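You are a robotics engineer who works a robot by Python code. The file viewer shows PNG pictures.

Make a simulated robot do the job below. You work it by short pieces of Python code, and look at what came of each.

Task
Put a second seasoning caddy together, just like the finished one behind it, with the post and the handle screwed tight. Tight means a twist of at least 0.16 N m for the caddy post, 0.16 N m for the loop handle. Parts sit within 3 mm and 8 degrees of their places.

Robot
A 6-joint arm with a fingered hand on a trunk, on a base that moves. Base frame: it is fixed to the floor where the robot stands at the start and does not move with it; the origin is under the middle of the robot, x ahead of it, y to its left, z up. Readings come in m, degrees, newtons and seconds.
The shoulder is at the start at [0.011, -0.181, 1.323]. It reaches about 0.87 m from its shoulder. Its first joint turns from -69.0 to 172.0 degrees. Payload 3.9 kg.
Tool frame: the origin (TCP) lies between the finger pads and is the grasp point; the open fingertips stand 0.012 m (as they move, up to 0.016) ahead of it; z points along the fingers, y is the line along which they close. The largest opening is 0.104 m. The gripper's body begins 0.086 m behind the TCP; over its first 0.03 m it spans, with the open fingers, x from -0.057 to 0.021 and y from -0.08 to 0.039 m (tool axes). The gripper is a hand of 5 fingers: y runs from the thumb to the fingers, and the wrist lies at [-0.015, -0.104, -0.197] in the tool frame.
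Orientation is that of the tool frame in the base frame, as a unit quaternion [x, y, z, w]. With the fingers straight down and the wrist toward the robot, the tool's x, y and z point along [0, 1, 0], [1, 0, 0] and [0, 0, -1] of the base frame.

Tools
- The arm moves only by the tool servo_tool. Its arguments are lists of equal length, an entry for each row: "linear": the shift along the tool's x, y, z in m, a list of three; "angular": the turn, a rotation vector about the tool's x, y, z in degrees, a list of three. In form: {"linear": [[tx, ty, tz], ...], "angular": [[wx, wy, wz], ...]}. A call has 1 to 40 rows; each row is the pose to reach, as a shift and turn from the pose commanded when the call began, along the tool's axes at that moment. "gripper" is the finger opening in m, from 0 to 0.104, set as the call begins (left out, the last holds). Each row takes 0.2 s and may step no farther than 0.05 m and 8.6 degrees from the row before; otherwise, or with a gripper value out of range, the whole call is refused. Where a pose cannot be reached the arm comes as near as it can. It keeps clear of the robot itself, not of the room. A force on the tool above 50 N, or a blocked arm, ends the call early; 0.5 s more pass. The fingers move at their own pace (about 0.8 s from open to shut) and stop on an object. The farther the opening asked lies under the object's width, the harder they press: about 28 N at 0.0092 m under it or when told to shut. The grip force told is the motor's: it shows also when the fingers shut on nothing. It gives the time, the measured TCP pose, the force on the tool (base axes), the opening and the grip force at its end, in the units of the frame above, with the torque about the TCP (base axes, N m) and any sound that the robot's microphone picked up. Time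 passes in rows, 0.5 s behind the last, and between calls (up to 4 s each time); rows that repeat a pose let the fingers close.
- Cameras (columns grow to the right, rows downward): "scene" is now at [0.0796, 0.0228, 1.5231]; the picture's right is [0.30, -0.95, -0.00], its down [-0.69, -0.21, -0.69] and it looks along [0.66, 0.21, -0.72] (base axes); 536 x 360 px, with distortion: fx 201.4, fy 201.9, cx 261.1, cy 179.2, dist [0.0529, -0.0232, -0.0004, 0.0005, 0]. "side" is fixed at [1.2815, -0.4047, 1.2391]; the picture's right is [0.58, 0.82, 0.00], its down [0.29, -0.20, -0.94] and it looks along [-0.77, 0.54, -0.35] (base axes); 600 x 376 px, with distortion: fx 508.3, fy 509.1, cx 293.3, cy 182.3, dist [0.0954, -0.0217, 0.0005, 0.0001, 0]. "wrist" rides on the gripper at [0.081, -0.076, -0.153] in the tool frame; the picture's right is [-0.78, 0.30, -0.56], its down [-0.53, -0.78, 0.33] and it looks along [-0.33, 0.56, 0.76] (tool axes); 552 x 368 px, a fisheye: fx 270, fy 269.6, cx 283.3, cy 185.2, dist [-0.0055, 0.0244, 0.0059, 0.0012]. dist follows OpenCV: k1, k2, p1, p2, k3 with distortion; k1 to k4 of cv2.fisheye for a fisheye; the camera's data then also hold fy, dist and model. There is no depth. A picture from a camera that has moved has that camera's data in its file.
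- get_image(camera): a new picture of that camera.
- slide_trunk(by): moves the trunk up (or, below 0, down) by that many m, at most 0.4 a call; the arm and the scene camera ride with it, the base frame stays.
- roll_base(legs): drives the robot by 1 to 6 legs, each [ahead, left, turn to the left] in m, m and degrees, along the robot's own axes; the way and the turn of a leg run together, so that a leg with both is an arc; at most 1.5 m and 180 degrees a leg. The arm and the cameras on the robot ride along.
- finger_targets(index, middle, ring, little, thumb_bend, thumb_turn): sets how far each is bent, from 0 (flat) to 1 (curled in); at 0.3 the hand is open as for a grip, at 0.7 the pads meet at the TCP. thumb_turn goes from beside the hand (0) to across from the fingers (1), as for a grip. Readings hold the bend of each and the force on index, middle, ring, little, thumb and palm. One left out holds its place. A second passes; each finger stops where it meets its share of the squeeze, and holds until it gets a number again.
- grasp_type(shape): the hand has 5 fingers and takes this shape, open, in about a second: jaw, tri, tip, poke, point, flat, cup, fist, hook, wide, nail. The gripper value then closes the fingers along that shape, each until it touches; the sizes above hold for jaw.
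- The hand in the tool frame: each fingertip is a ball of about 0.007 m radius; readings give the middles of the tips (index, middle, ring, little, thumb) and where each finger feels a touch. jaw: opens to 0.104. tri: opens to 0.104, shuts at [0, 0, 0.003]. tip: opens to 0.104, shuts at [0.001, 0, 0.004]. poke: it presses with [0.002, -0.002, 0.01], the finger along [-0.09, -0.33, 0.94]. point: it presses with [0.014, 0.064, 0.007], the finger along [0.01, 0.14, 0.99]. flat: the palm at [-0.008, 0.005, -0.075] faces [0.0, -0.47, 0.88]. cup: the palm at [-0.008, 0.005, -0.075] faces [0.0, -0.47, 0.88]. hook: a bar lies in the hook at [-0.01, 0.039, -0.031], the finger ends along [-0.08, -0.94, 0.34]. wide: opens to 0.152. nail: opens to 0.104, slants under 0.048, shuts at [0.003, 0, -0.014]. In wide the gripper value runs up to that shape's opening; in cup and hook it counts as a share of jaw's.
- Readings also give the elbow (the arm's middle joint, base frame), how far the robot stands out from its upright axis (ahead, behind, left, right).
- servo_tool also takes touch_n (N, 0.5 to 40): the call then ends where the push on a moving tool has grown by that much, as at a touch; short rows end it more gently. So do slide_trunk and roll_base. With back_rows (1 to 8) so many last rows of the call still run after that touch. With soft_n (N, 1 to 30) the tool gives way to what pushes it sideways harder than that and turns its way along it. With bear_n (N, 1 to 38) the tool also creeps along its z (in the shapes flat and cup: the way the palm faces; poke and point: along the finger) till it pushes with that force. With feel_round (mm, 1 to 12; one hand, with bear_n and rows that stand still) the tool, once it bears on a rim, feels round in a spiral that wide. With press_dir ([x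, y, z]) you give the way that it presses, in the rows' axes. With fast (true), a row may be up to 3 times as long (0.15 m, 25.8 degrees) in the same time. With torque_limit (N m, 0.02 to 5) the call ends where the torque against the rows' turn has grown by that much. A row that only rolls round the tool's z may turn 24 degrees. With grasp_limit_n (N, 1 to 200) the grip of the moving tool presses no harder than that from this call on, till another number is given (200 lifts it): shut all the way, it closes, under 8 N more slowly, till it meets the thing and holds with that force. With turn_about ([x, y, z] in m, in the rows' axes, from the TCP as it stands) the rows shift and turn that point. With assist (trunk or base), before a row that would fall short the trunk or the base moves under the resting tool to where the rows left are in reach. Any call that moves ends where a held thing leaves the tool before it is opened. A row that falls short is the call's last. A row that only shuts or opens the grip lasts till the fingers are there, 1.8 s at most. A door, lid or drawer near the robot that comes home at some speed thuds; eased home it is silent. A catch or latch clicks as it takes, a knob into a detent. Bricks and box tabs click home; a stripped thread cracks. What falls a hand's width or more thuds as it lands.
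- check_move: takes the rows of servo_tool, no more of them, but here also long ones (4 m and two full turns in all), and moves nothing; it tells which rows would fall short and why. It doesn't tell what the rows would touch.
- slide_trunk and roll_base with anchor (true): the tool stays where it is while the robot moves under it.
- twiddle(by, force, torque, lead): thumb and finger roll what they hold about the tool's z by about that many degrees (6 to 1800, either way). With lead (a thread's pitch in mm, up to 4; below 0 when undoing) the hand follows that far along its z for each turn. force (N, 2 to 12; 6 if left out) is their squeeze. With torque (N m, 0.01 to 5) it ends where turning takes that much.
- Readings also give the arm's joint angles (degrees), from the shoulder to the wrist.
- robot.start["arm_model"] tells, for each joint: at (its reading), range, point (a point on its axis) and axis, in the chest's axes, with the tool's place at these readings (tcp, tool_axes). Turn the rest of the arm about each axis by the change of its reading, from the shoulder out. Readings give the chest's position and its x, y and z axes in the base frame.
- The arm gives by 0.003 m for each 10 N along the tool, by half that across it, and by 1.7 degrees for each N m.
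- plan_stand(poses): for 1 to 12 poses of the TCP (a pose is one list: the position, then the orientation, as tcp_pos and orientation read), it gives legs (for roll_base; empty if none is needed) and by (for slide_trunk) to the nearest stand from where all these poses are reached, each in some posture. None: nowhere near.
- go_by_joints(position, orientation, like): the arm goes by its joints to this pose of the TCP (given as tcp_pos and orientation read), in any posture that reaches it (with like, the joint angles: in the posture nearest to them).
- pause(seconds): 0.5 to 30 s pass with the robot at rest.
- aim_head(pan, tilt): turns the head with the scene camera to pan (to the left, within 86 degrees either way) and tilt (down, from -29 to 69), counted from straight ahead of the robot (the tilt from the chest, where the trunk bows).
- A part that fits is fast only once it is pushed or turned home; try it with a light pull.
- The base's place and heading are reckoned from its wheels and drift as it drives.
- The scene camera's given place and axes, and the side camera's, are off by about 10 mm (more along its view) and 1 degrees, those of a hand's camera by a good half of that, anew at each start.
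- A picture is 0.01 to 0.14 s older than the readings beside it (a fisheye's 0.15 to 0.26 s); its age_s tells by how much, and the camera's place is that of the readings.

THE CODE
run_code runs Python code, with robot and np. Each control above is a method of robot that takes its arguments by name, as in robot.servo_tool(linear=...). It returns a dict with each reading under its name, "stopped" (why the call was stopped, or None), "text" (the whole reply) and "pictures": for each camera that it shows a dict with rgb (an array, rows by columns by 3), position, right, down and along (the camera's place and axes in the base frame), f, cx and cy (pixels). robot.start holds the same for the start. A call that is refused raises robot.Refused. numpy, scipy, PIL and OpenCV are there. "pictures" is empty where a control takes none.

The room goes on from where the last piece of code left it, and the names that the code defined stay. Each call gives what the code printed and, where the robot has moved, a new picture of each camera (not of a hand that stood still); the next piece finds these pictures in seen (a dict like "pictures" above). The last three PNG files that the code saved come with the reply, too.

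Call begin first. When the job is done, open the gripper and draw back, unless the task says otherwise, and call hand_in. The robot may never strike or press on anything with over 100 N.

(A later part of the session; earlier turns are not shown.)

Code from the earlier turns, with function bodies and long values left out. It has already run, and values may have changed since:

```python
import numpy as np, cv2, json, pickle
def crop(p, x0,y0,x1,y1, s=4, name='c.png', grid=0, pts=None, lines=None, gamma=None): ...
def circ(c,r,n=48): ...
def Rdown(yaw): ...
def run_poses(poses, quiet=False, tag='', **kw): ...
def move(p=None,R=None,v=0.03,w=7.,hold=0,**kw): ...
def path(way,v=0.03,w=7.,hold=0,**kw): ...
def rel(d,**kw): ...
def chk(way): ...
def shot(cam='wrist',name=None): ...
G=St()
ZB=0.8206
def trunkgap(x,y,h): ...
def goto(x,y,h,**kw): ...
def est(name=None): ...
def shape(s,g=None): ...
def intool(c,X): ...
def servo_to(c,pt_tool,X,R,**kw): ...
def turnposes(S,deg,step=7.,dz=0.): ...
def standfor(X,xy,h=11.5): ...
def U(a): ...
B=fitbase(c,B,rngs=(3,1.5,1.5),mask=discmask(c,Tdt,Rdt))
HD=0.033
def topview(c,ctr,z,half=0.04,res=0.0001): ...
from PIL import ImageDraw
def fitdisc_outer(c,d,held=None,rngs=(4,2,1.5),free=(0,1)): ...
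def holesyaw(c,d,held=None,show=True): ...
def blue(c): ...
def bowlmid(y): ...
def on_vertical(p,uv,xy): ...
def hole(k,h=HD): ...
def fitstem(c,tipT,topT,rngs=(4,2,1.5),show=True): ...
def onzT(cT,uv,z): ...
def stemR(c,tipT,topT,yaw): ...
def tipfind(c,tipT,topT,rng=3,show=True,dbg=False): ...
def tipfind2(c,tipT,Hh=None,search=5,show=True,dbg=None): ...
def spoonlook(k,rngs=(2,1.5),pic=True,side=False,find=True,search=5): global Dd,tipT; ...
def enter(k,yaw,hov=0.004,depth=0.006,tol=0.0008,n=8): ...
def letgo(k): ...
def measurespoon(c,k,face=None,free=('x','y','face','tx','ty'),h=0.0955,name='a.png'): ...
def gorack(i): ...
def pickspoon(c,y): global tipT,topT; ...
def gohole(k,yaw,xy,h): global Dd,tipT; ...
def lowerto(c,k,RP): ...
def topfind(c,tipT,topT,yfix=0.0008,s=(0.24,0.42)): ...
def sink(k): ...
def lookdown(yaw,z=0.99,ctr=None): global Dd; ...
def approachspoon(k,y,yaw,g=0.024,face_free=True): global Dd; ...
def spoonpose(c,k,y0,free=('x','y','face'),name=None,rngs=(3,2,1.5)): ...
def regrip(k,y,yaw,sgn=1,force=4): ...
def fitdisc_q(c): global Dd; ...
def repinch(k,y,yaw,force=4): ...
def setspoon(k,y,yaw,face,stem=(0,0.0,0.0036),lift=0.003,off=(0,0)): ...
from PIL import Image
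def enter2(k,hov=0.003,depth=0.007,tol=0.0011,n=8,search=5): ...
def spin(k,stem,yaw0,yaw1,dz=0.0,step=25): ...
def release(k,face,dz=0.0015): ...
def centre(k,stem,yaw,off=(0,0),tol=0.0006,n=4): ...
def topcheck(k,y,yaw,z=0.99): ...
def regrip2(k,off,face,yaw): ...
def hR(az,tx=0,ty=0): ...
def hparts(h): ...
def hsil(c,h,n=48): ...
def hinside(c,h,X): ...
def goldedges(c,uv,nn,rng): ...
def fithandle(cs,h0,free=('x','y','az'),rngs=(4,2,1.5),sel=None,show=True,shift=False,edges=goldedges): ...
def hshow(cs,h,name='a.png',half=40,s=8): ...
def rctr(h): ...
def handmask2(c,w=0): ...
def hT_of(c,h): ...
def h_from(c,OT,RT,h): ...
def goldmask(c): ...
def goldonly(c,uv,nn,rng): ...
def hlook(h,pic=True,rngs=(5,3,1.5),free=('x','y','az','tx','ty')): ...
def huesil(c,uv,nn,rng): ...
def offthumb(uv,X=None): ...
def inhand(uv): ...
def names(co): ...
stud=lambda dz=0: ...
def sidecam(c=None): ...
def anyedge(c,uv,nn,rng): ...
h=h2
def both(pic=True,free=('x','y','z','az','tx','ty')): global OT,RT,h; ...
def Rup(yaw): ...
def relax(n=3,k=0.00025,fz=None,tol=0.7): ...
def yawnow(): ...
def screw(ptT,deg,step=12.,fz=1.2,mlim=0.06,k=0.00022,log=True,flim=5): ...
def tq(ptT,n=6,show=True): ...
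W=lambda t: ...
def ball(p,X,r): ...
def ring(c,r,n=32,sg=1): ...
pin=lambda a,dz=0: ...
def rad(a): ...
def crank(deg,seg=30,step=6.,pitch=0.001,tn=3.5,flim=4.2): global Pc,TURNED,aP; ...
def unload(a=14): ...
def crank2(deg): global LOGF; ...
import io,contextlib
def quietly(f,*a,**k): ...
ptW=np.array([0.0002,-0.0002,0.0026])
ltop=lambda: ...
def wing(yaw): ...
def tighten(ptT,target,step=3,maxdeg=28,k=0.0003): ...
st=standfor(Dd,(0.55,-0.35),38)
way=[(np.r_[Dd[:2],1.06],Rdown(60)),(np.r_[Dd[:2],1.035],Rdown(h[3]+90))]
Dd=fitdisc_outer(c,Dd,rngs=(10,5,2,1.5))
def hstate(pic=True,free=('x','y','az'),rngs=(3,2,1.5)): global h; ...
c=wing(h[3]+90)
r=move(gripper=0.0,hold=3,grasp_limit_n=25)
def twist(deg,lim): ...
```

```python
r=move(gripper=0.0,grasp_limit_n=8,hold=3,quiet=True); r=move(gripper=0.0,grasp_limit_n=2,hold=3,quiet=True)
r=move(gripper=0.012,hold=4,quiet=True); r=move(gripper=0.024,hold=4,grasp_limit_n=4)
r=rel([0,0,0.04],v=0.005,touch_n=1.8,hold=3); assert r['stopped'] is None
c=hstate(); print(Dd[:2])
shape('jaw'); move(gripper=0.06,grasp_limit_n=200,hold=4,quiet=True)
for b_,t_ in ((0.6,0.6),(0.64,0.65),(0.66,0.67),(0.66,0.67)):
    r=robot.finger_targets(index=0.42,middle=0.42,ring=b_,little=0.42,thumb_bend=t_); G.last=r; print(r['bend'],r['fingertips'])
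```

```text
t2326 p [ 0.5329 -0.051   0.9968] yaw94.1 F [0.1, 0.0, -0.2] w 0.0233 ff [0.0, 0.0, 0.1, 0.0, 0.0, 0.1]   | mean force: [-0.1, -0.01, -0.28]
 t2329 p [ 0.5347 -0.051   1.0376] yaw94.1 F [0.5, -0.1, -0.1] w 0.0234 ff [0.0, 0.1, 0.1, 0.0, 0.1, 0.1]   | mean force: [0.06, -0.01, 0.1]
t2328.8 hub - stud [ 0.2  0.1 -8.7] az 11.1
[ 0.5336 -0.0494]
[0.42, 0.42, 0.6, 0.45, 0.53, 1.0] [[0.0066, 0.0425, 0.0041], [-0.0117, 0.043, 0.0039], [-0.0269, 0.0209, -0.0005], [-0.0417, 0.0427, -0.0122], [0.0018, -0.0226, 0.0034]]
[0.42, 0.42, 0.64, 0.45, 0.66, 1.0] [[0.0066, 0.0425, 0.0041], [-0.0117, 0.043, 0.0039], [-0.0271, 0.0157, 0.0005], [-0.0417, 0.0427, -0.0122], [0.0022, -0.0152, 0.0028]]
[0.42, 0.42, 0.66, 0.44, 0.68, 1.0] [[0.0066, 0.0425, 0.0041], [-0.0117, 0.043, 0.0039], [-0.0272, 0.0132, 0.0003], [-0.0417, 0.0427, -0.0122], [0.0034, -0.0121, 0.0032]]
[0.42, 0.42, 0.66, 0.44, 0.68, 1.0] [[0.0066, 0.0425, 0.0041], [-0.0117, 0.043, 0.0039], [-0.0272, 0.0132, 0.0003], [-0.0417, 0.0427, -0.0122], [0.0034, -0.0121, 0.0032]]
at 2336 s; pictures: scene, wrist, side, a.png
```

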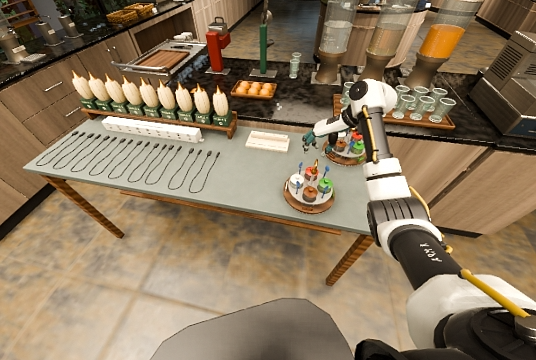

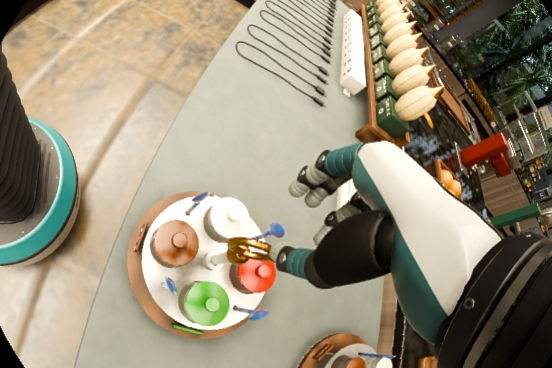

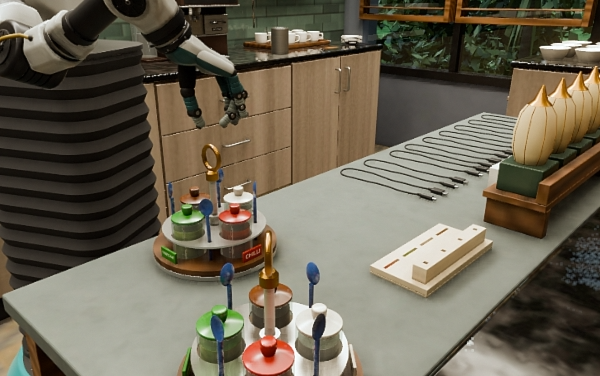

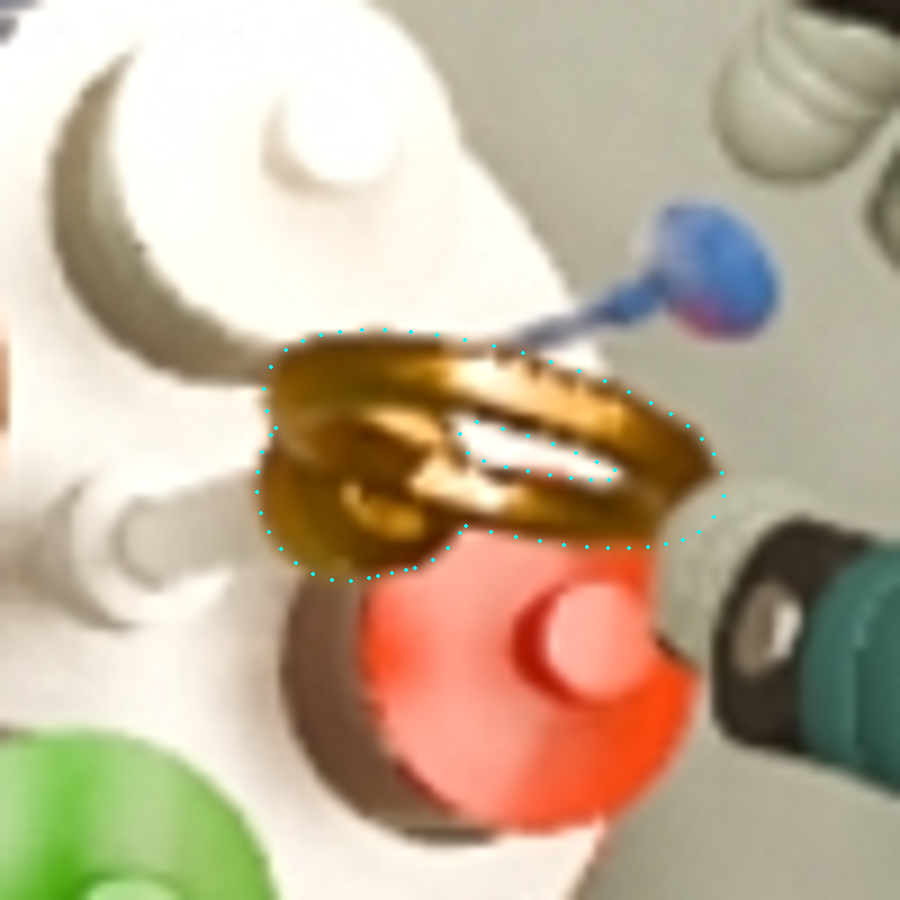

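```python
ptF=np.array([-0.0130,0.0005,0.0143]); lctr=lambda:stud(-0.0087+0.0381)
c=hstate(pic=False); azF=h[3]; RF=Rdown(azF+94)
print(chk([(lctr()-RF@ptF+[0,0,0.03],RF),(lctr()-RF@ptF,RF)]))
servo_to(c,ptF,lctr()+[0,0,0.03],RF,v=0.004,w=4,hold=4)
for i in range(2):
    c=hstate(pic=False); X=np.r_[0.5*(h[:2]/1000+Dd[:2]),lctr()[2]]; servo_to(c,ptF,X+[0,0,0.026],RF,v=0.003,hold=4)
r=rel([0,0,-0.026],v=0.002,touch_n=1.8,hold=1); assert r['stopped'] is None; move(hold=4,quiet=True)
c=hstate(); X=np.r_[0.5*(h[:2]/1000+Dd[:2]),lctr()[2]]; print('offset',((intool(c,X)-ptF)*1000).round(1),G.last['fingertips'])
M0z=tq(ptF,10)
p=shot('side'); crop(p,180,115,250,190,11,'b.png')
```

```text
t2335.5 hub - stud [ 0.1  0.2 -8.7] az 11.4
(np.float64(0.0), np.float64(11.0), array([  40.,   28.,    0.,   73.,   60., -102.,  -65.]))
t2337.6 hub - stud [ 0.3  0.3 -8.7] az 11.9
t2338.9 hub - stud [ 0.4  0.6 -8.7] az 11.7
 t2343 p [ 0.5213 -0.0548  0.9873] yaw105.5 F [0.7, -0.1, -0.5] w 0.0405 ff [0.0, 0.0, 0.0, 0.0, 0.1, 0.0]  
t2344.2 hub - stud [ 0.4  0.3 -8.7] az 11.0
offset [ 0.8 -0.5 -0.5] [[0.0066, 0.0425, 0.0041], [-0.0117, 0.043, 0.0039], [-0.0272, 0.0132, 0.0003], [-0.0437, 0.0451, -0.0129], [0.0034, -0.0121, 0.0032]]
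F [ 0.03 -0.04  0.01] M [-0.005  0.005  0.017] Mz each [ 0.021  0.031 -0.009  0.061 -0.009  0.041  0.001  0.011  0.031 -0.009] [0.0, 0.1, 0.0, 0.1, 0.1, 0.0]
at 2349 s; pictures: scene, wrist, side, a.png, b.png
```

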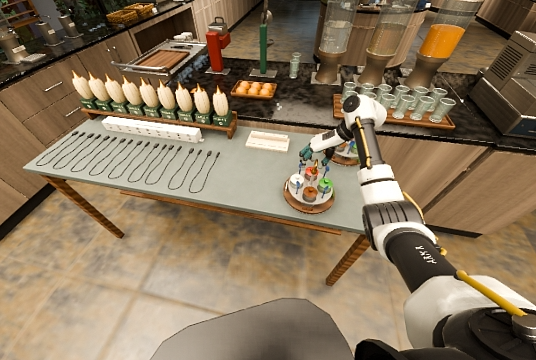

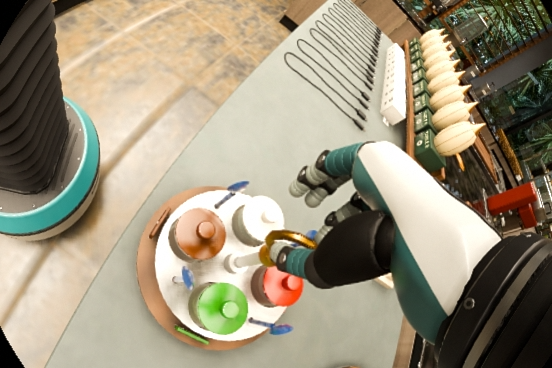

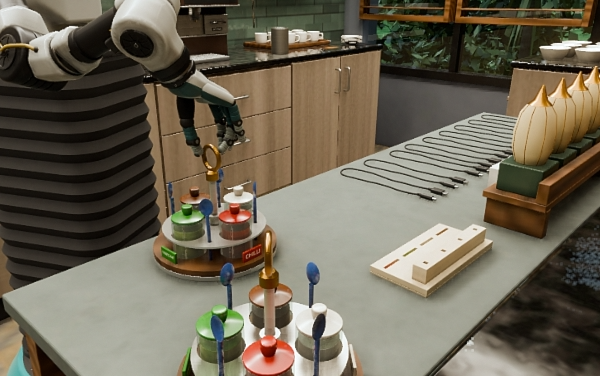

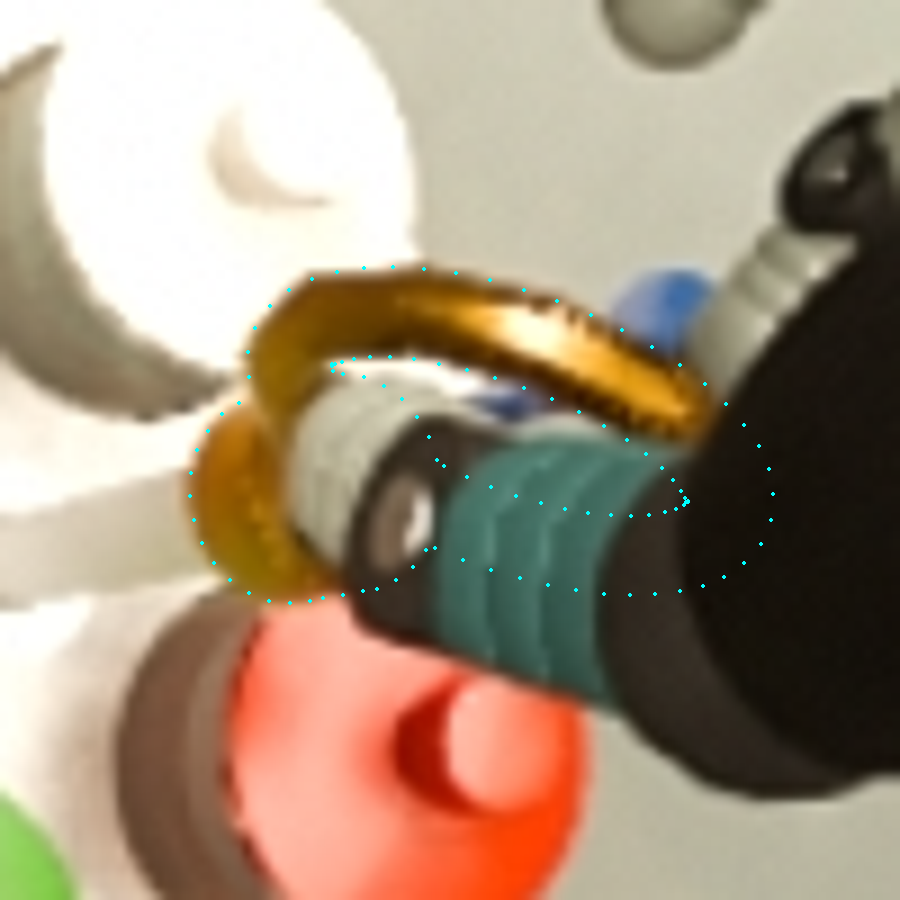

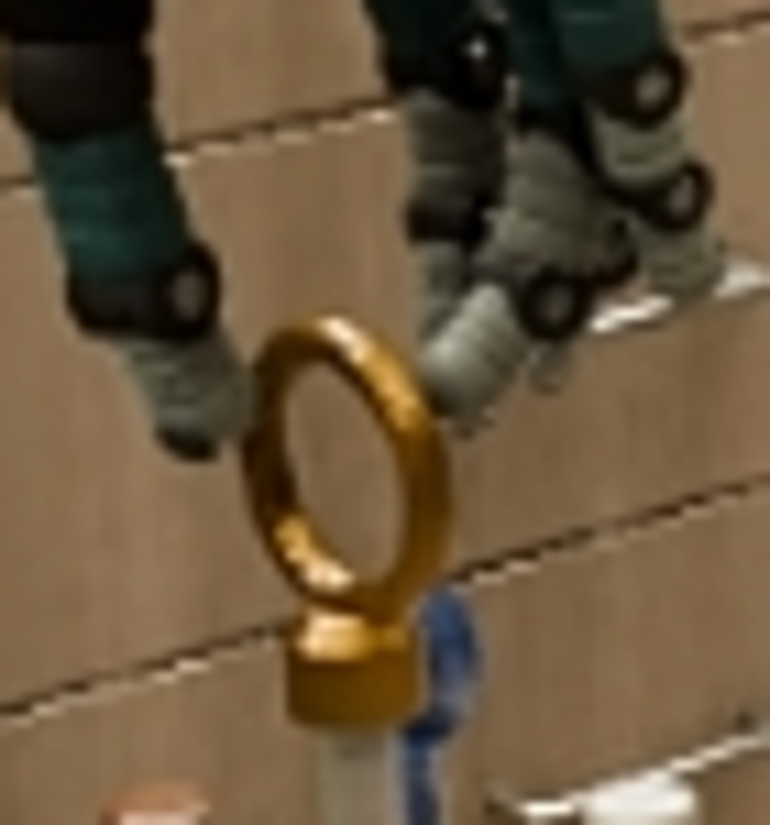

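```python
rel(G.R@np.array([0.0005,-0.0004,-0.0003]),hold=2,quiet=True)
def fork(n,step=2.,target=0.235,k=0.00035):
    F=np.array(move(hold=2,quiet=True)['mean force'])
    for i in range(n):
        S=G.p+G.R@ptF; corr=np.r_[np.clip(F[:2]*k,-0.0009,0.0009),0]
        P=[(p+corr,R) for p,R in turnposes(S,-step,1.)] if step else [(G.p+corr,G.R)]
        r=run_poses(P+[P[-1]],quiet=True)
        if r.get('sound'): print('SOUND',r['sound'])
        m=tq(ptF,5,False); F=np.array(G.last['mean force']); ff=G.last['finger forces']
        with contextlib.redirect_stdout(io.StringIO()): hstate(pic=False,rngs=(3,2,1.5))
        print('yaw %.1f loop %.1f Mz %.3f'%(yawnow(),h[3],m),F,ff[2],ff[4],(np.array(G.last['fingertips'])[[2,4]]*1000).round(1).tolist(),[(np.array(t)*1000).round(1).tolist() for t in G.last.get('touch',[]) if t])
        if m>target: return True
        if np.hypot(*F[:2])>3.5 or r['stopped']: print('halt',r['stopped']); return False
    return False
S=G.p+G.R@ptF; run_poses(turnposes(S,-6,1.),touch_n=2.5)
ok=fork(7); print(ok); c=hstate(); p=shot('side'); crop(p,180,115,250,190,11,'b.png')
```

```text
t2352 p [ 0.5206 -0.0524  0.988 ] yaw99.5 F [0.4, 0.5, 0.8] w 0.0405 ff [0.1, 0.1, 0.1, 0.0, 0.0, 0.1]  
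yaw 97.6 loop 11.4 Mz -0.006 [ 0.   -0.1   0.22] 0.0 0.0 [[-27.2, 13.2, 0.3], [3.4, -12.1, 3.2]] []
yaw 95.6 loop 11.2 Mz 0.005 [ 0.14 -0.1   0.21] 0.0 0.2 [[-27.2, 13.2, 0.3], [3.4, -12.1, 3.2]] []
yaw 93.6 loop 11.5 Mz 0.008 [-0.22  0.82  0.3 ] 1.7 0.2 [[-30.5, 12.0, 1.7], [2.9, -12.7, 4.2]] [[-29.2, 6.7, 1.9]]
yaw 91.6 loop 9.9 Mz 0.171 [-0.82 -3.09  0.19] 4.6 7.8 [[-27.9, 12.7, -0.3], [1.1, -8.5, 1.2]] [[-28.4, 8.9, -0.4], [0.8, -3.7, 1.9]]
yaw 89.6 loop 8.7 Mz 0.195 [-1.98 -2.23  0.16] 5.6 7.3 [[-27.7, 13.8, 0.3], [1.1, -8.5, 1.2]] [[-28.7, 9.9, 0.1], [1.7, -2.9, 2.2]]
yaw 87.6 loop 8.1 Mz 0.102 [-0.15  3.22 -0.32] 4.3 0.4 [[-27.8, 13.1, 0.5], [0.8, -13.3, 2.8]] [[-29.1, 8.1, -0.3], [2.0, -4.9, 4.0]]
yaw 85.6 loop 7.9 Mz 0.117 [-0.85  3.07  0.18] 5.4 1.9 [[-27.1, 12.4, 1.1], [-1.0, -12.5, 3.8]] [[-29.1, 8.4, 0.3], [0.4, -6.6, 3.2]]
False
t2377.1 hub - stud [ 0.4  0.3 -8.7] az 7.8
at 2377 s; pictures: scene, wrist, side, a.png, b.png
```

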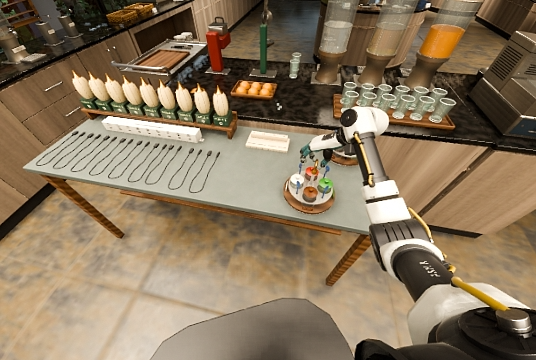

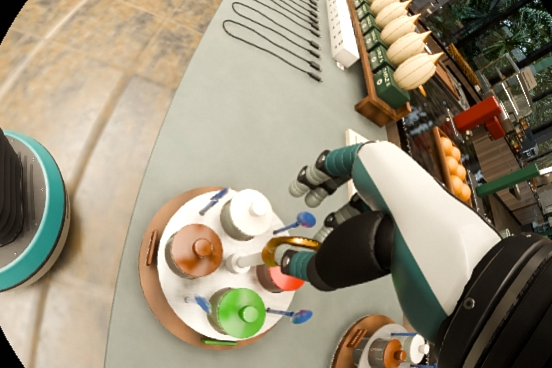

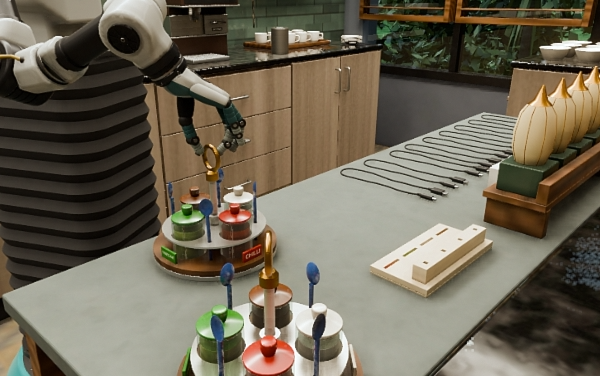

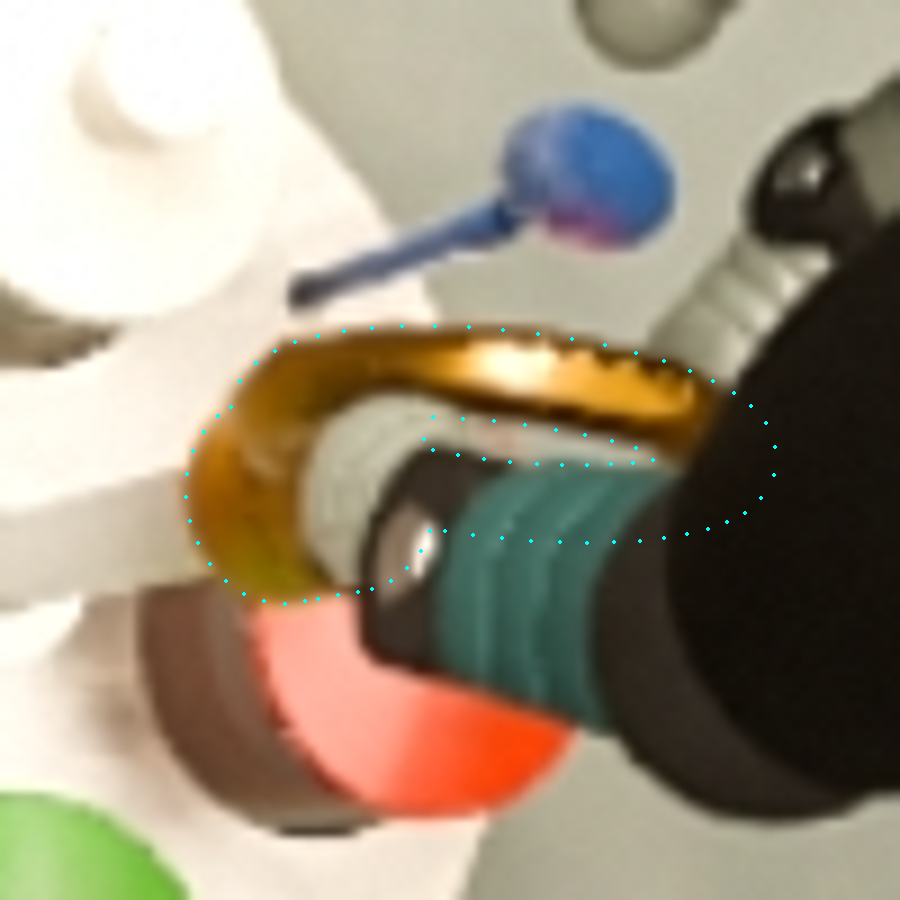

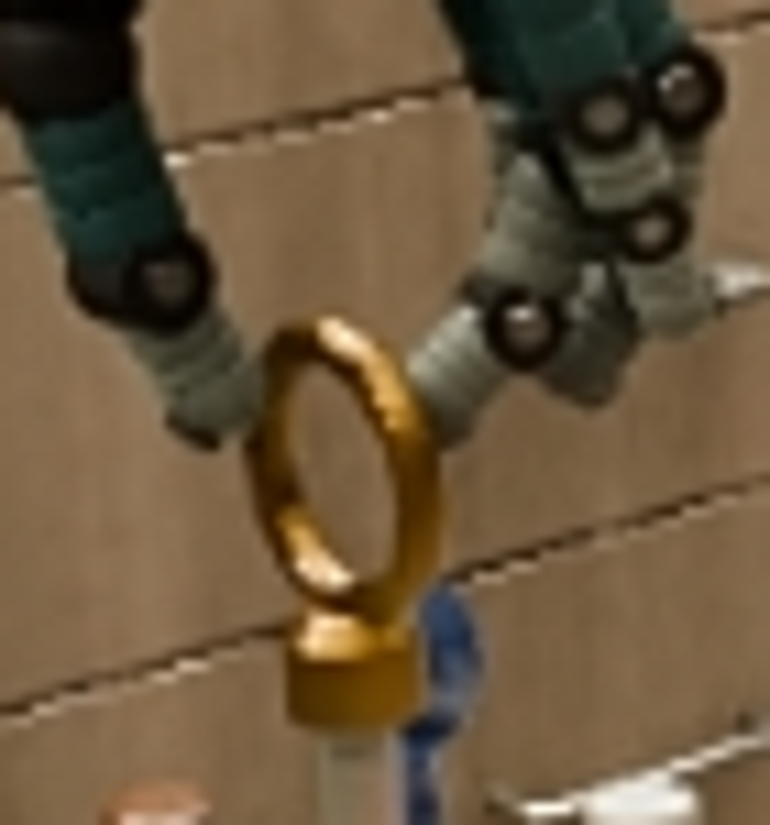

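```python
S=G.p+G.R@ptF; run_poses(turnposes(S,12,1.5)+[turnposes(S,12,1.5)[-1]]*4)
def caddyyaw(c):
    out=[]
    for K in range(4):
        try:
            with contextlib.redirect_stdout(io.StringIO()): pass
        except: pass
    return out
c=hstate(); print(G.last['fingertips'],((intool(c,lctr())-ptF)*1000).round(1))
im,tp_=topview(c,Dd,ZB+HD,0.11,0.0002); I=Image.fromarray(im); D_=ImageDraw.Draw(I)
for k in range(4): D_.line([tuple(u) for u in tp_(circ(hole(k),0.0033))],fill=(255,0,0))
I.save('b.png')
```

```text
!! err 0.0020 3.8
 t2379 p [ 0.5209 -0.0529  0.987 ] yaw93.9 F [0.8, 0.4, 0.1] w 0.0401 ff [0.1, 0.0, 0.3, 0.1, 0.0, 0.0] STOP:stopped in row 7: the held thing left the tool; the commande 
t2378.9 hub - stud [ 0.3  0.4 -8.7] az 6.6
[[0.0066, 0.0425, 0.0041], [-0.0117, 0.043, 0.0039], [-0.0281, 0.0137, -0.0002], [-0.0423, 0.045, -0.0127], [-0.0004, -0.0103, 0.003]] [ 0.1  1.3 -1. ]
at 2379 s; pictures: scene, wrist, side, a.png, b.png
```

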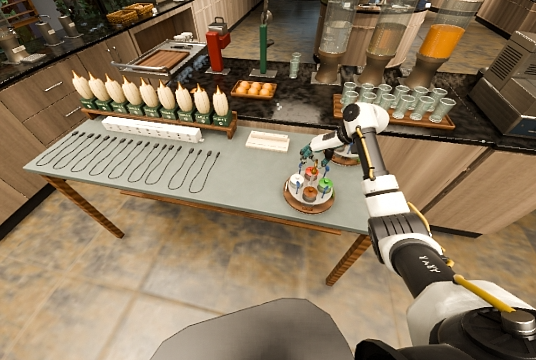

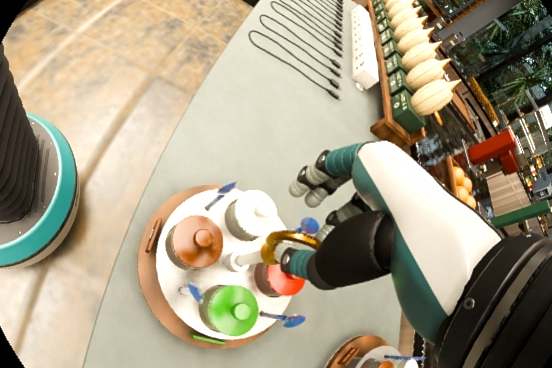

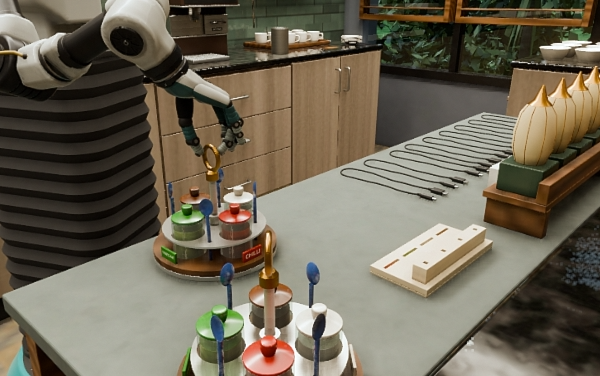

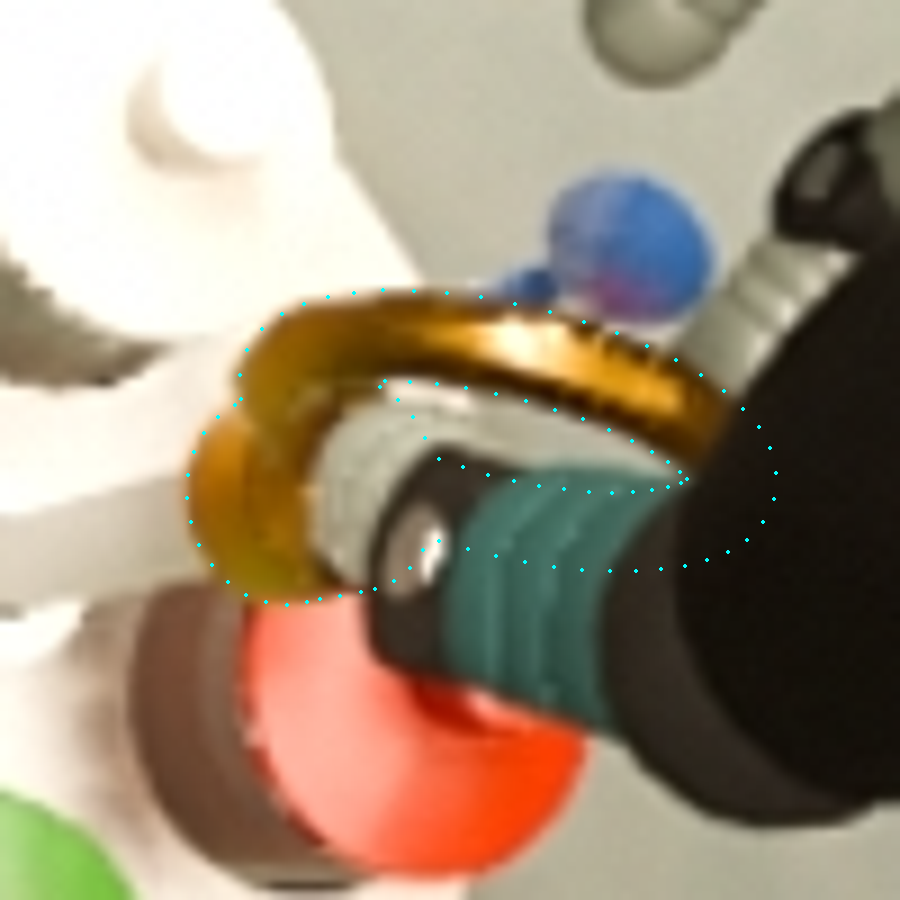

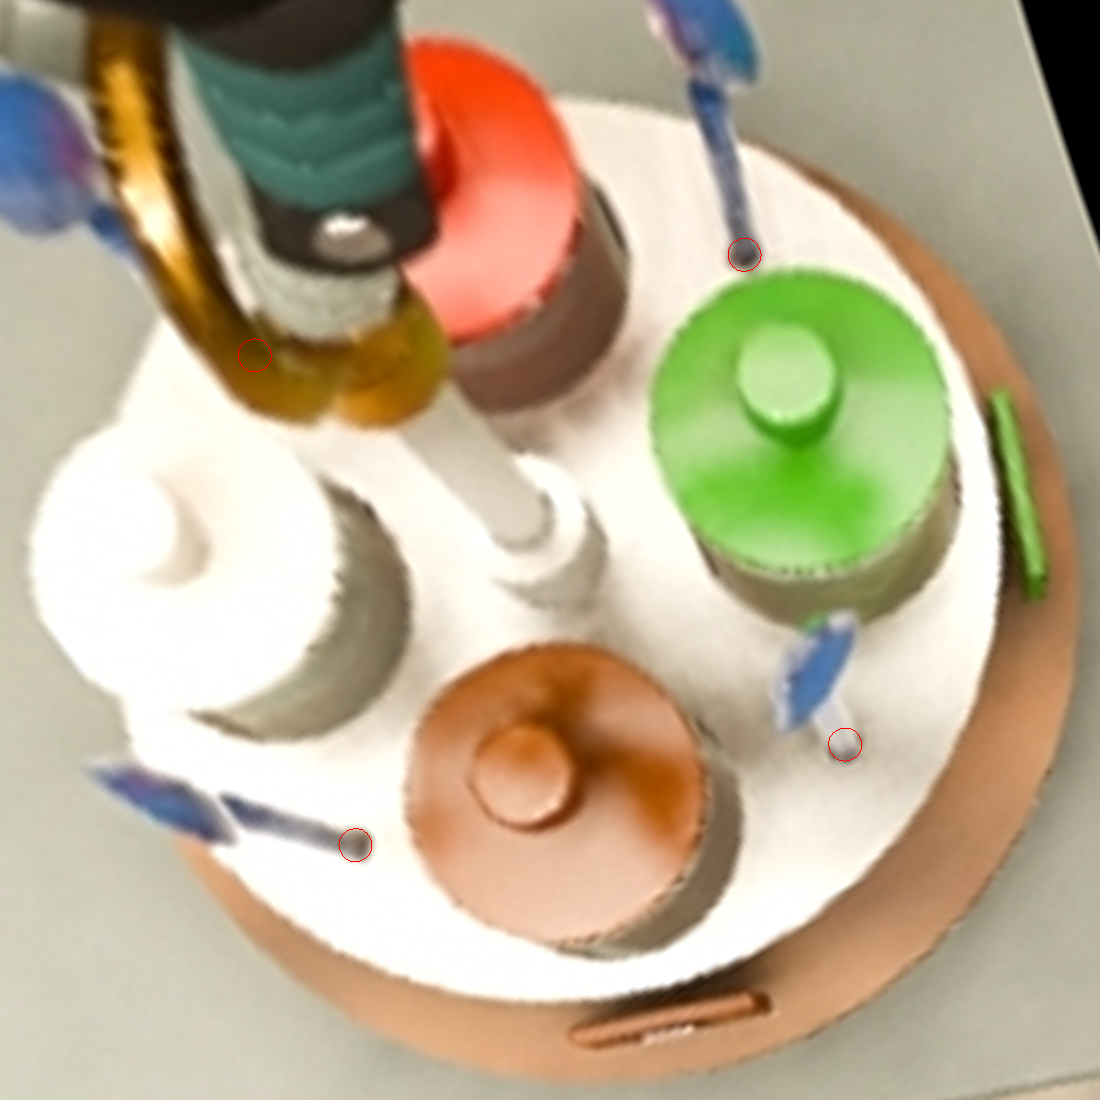

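```python
import inspect
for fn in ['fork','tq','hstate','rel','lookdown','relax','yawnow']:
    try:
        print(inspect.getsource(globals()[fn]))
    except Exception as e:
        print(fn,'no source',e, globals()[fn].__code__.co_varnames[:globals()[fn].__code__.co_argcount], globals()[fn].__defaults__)
r=robot.pause(seconds=0.5)
print(r['text'])
print(h,Dd)
```

```text
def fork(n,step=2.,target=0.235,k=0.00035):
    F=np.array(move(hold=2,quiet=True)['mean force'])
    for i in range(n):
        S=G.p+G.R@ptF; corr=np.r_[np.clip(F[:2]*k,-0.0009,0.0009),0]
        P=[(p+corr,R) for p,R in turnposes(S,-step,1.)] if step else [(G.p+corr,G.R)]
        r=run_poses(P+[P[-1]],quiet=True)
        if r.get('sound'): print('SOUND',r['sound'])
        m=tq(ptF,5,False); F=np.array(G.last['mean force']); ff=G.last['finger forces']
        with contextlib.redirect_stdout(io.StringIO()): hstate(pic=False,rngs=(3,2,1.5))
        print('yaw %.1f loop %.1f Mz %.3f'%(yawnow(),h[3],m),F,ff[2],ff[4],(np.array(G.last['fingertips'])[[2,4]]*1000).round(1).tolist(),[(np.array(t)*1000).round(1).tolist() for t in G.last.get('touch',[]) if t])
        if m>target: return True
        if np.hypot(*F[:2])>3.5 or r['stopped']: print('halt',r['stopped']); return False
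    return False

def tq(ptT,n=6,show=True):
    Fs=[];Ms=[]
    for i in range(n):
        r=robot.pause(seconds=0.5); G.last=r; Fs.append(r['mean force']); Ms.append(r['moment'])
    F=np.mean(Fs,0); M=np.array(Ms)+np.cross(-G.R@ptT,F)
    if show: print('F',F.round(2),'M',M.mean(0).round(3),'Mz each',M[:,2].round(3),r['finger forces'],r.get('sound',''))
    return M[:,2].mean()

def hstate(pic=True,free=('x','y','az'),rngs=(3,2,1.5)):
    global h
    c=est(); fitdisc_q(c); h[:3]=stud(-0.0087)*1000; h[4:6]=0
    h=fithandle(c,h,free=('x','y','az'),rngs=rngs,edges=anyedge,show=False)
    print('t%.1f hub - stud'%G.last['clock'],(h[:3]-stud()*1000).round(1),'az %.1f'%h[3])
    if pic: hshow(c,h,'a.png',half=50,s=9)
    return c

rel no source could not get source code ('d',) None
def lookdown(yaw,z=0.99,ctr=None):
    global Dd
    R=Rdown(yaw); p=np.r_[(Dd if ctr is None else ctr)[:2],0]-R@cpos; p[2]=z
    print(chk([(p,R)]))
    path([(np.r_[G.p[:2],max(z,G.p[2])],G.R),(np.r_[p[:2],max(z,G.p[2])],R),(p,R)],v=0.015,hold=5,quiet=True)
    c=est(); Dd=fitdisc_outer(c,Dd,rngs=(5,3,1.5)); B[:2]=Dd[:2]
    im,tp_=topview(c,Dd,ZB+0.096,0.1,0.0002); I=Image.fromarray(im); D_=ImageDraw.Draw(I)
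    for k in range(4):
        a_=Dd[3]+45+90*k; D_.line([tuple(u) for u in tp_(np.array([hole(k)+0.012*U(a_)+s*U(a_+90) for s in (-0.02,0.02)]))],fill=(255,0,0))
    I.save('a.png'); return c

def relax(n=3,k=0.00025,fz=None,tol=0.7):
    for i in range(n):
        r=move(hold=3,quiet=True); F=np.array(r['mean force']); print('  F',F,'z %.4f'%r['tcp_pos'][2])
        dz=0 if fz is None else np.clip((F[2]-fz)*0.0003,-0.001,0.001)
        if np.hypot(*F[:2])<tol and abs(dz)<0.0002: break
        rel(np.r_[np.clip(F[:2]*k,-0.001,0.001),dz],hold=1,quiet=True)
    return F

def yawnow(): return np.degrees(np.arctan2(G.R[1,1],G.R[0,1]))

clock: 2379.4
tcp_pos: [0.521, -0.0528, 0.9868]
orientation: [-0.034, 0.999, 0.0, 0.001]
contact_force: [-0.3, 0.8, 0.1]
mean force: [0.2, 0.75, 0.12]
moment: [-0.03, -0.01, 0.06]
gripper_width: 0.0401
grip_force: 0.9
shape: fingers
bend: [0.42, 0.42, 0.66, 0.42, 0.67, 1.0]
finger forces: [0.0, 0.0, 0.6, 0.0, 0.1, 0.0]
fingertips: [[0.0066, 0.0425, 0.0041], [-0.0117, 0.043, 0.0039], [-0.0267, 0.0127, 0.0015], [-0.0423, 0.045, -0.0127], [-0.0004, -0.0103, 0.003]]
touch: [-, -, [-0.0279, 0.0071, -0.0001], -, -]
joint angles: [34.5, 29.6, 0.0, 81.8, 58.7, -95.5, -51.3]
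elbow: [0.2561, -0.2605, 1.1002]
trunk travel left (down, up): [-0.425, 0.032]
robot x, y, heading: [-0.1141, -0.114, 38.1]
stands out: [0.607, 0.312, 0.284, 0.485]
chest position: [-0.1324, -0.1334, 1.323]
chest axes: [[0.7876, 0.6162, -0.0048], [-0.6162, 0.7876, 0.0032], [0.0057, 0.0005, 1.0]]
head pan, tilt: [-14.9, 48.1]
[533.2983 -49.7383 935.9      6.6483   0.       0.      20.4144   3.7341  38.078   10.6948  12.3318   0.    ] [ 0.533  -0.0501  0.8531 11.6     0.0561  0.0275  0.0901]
at 2379 s; pictures: scene, wrist, side
```

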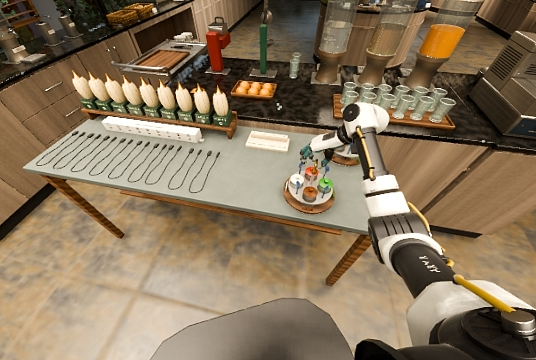

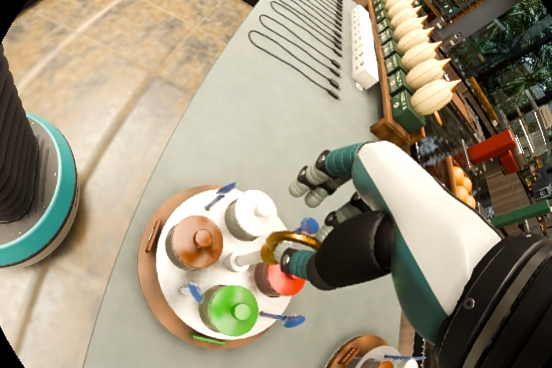

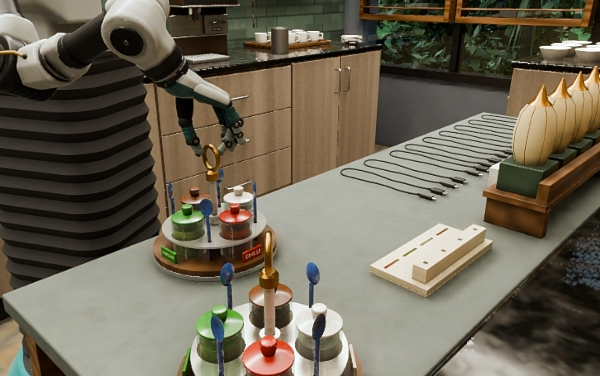

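```python
r=robot.finger_targets(ring=0.58,thumb_bend=0.6); G.last=r
print(r['finger forces'],r['fingertips'])
r=rel([0,0,0.045],hold=4,quiet=True); print(G.p, G.last['finger forces'])
c=hstate()
```

```text
[0.0, 0.0, 0.0, 0.0, 0.1, 0.0] [[0.0066, 0.0425, 0.0041], [-0.0117, 0.043, 0.0039], [-0.0272, 0.0252, -0.0002], [-0.0423, 0.045, -0.0127], [-0.0026, -0.0202, 0.0026]]
[ 0.5209 -0.0529  1.032 ] [0.0, 0.1, 0.0, 0.1, 0.1, 0.1]
t2381.7 hub - stud [ 0.1  0.4 -8.7] az 7.7
at 2382 s; pictures: scene, wrist, side, a.png
```

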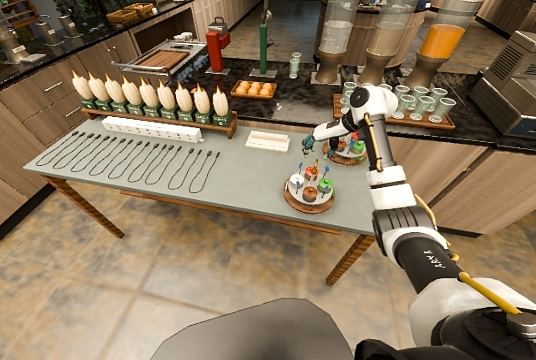

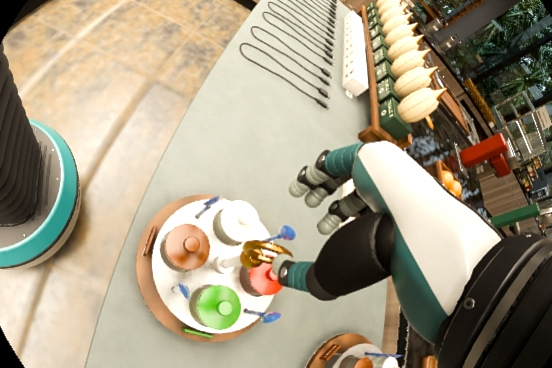

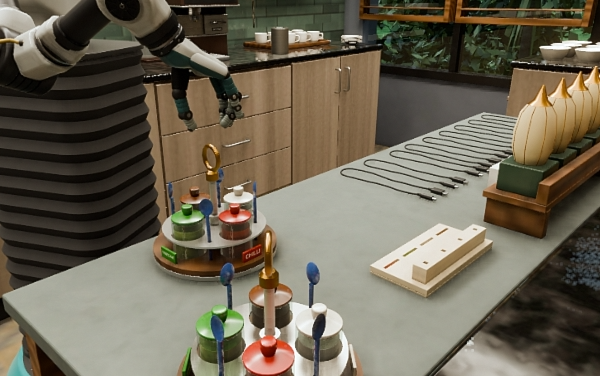

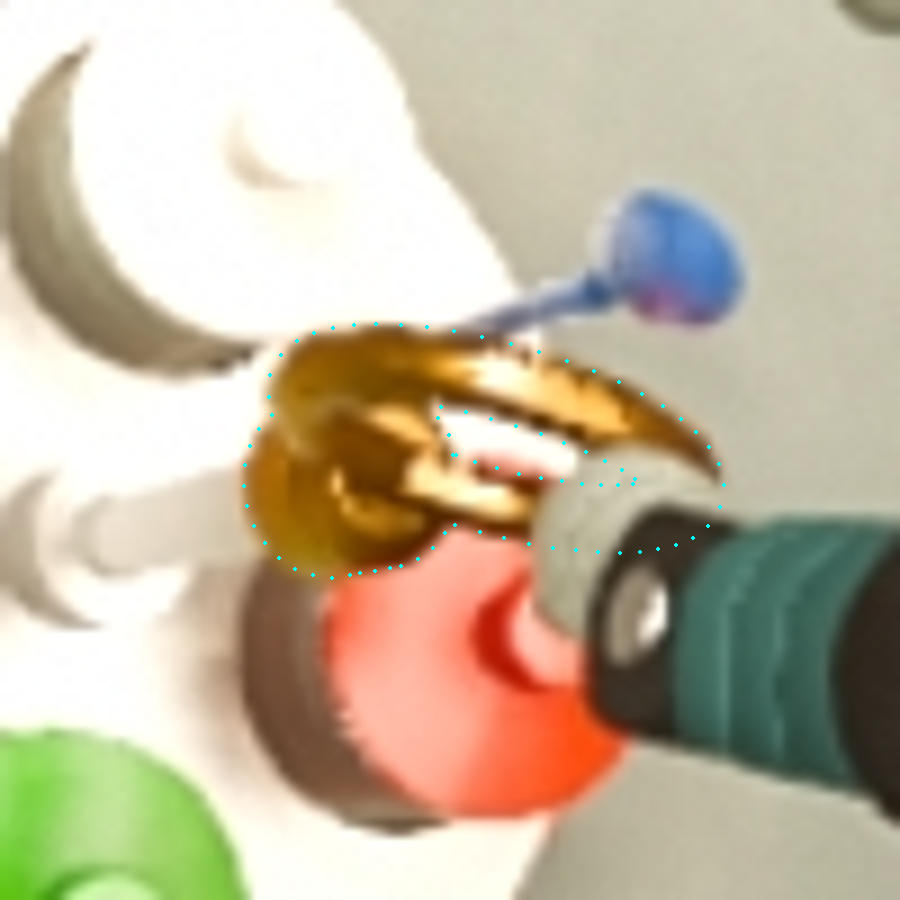

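```python
shape('jaw',0.1)
c=lookdown(94,z=1.035)
print(Dd)
c=hstate(pic=False)
hshow(c,h,'b.png',half=50,s=9)
```

```text
(np.float64(21.6), np.float64(15.0), array([ 69.,  18.,   0.,  31.,  40., -88., -69.]))
!! err 0.0187 0.1
disc [ 0.5335 -0.0502  0.8531 11.6     0.0561  0.0275  0.0901] n 54 med 0.12 inl 48
[ 0.5335 -0.0502  0.8531 11.6     0.0561  0.0275  0.0901]
t2385.9 hub - stud [ 0.5  0.2 -8.7] az 7.9
at 2386 s; pictures: scene, wrist, side, a.png, b.png
```

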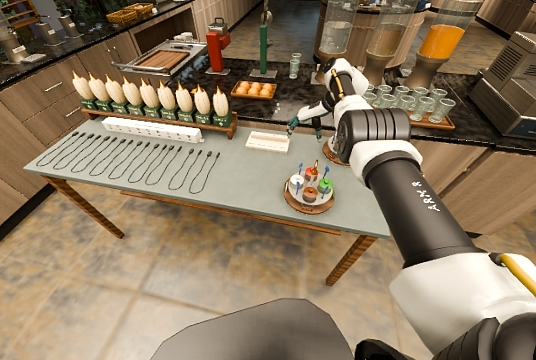

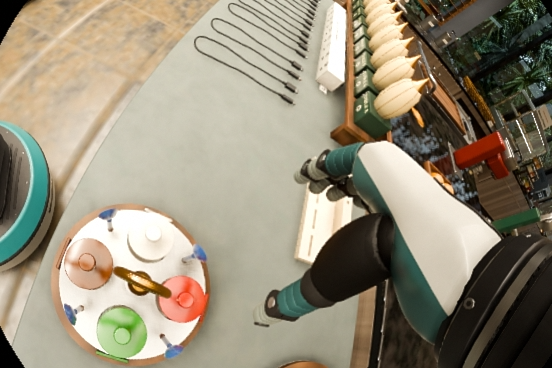

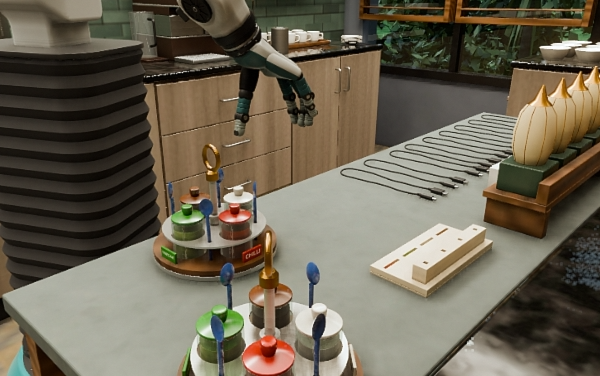

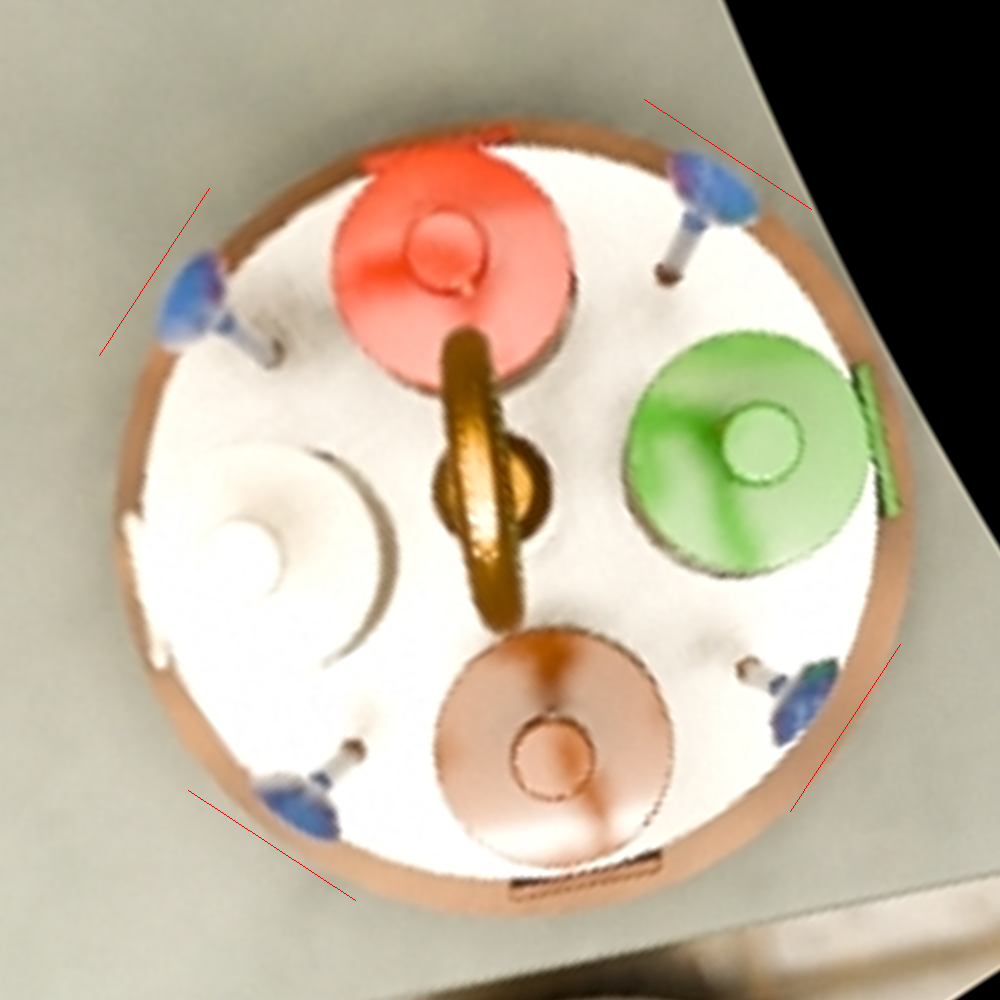

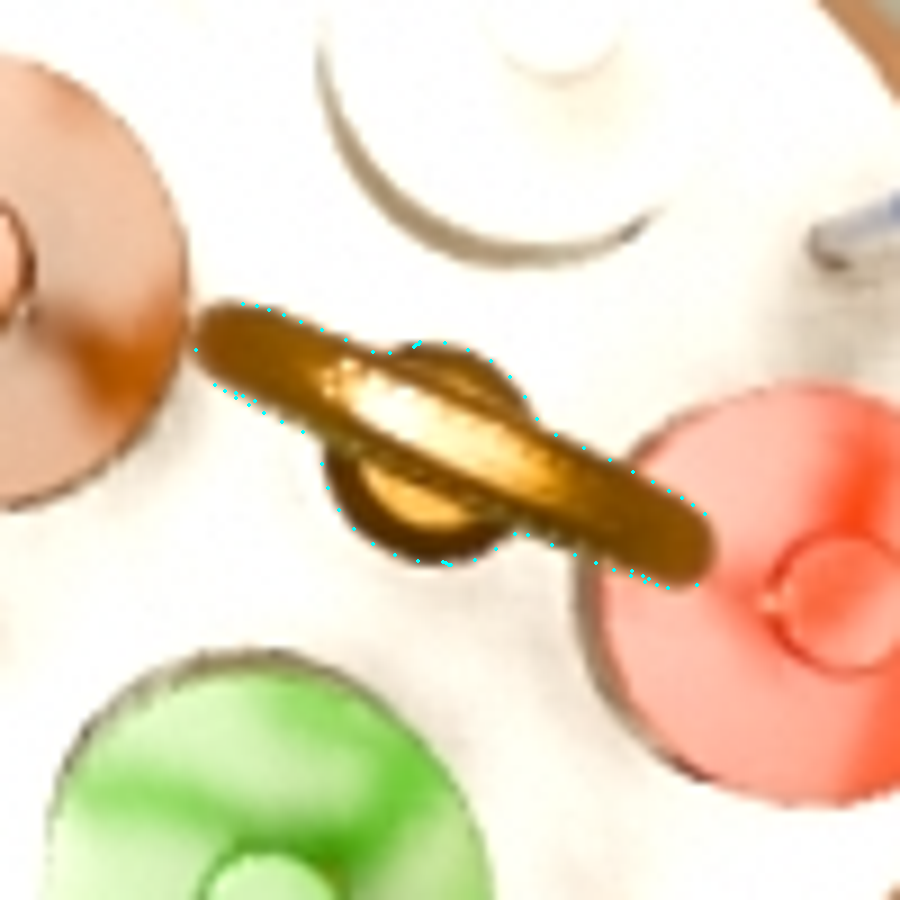

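```python
r=robot.pause(seconds=0.5); print(r['tcp_pos'],r['joint angles'],G.p, r['chest position'])
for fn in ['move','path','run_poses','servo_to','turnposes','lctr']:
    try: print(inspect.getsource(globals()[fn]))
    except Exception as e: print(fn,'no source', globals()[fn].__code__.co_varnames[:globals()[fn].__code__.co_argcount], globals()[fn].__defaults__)
```

```text
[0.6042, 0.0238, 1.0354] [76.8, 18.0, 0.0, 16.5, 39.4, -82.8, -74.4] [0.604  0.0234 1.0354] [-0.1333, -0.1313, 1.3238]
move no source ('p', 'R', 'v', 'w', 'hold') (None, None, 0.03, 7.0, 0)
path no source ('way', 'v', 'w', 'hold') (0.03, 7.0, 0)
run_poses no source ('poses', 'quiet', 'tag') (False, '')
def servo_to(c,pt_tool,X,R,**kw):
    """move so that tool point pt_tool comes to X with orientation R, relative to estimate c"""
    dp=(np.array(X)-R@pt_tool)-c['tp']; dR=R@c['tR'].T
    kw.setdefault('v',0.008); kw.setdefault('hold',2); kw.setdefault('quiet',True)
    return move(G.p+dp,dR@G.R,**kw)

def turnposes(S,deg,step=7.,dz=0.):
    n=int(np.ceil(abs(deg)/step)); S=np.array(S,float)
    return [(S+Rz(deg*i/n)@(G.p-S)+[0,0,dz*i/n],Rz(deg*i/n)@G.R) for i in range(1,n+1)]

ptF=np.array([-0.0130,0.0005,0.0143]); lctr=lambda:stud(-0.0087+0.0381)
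at 2386 s; pictures: scene, wrist, side
```

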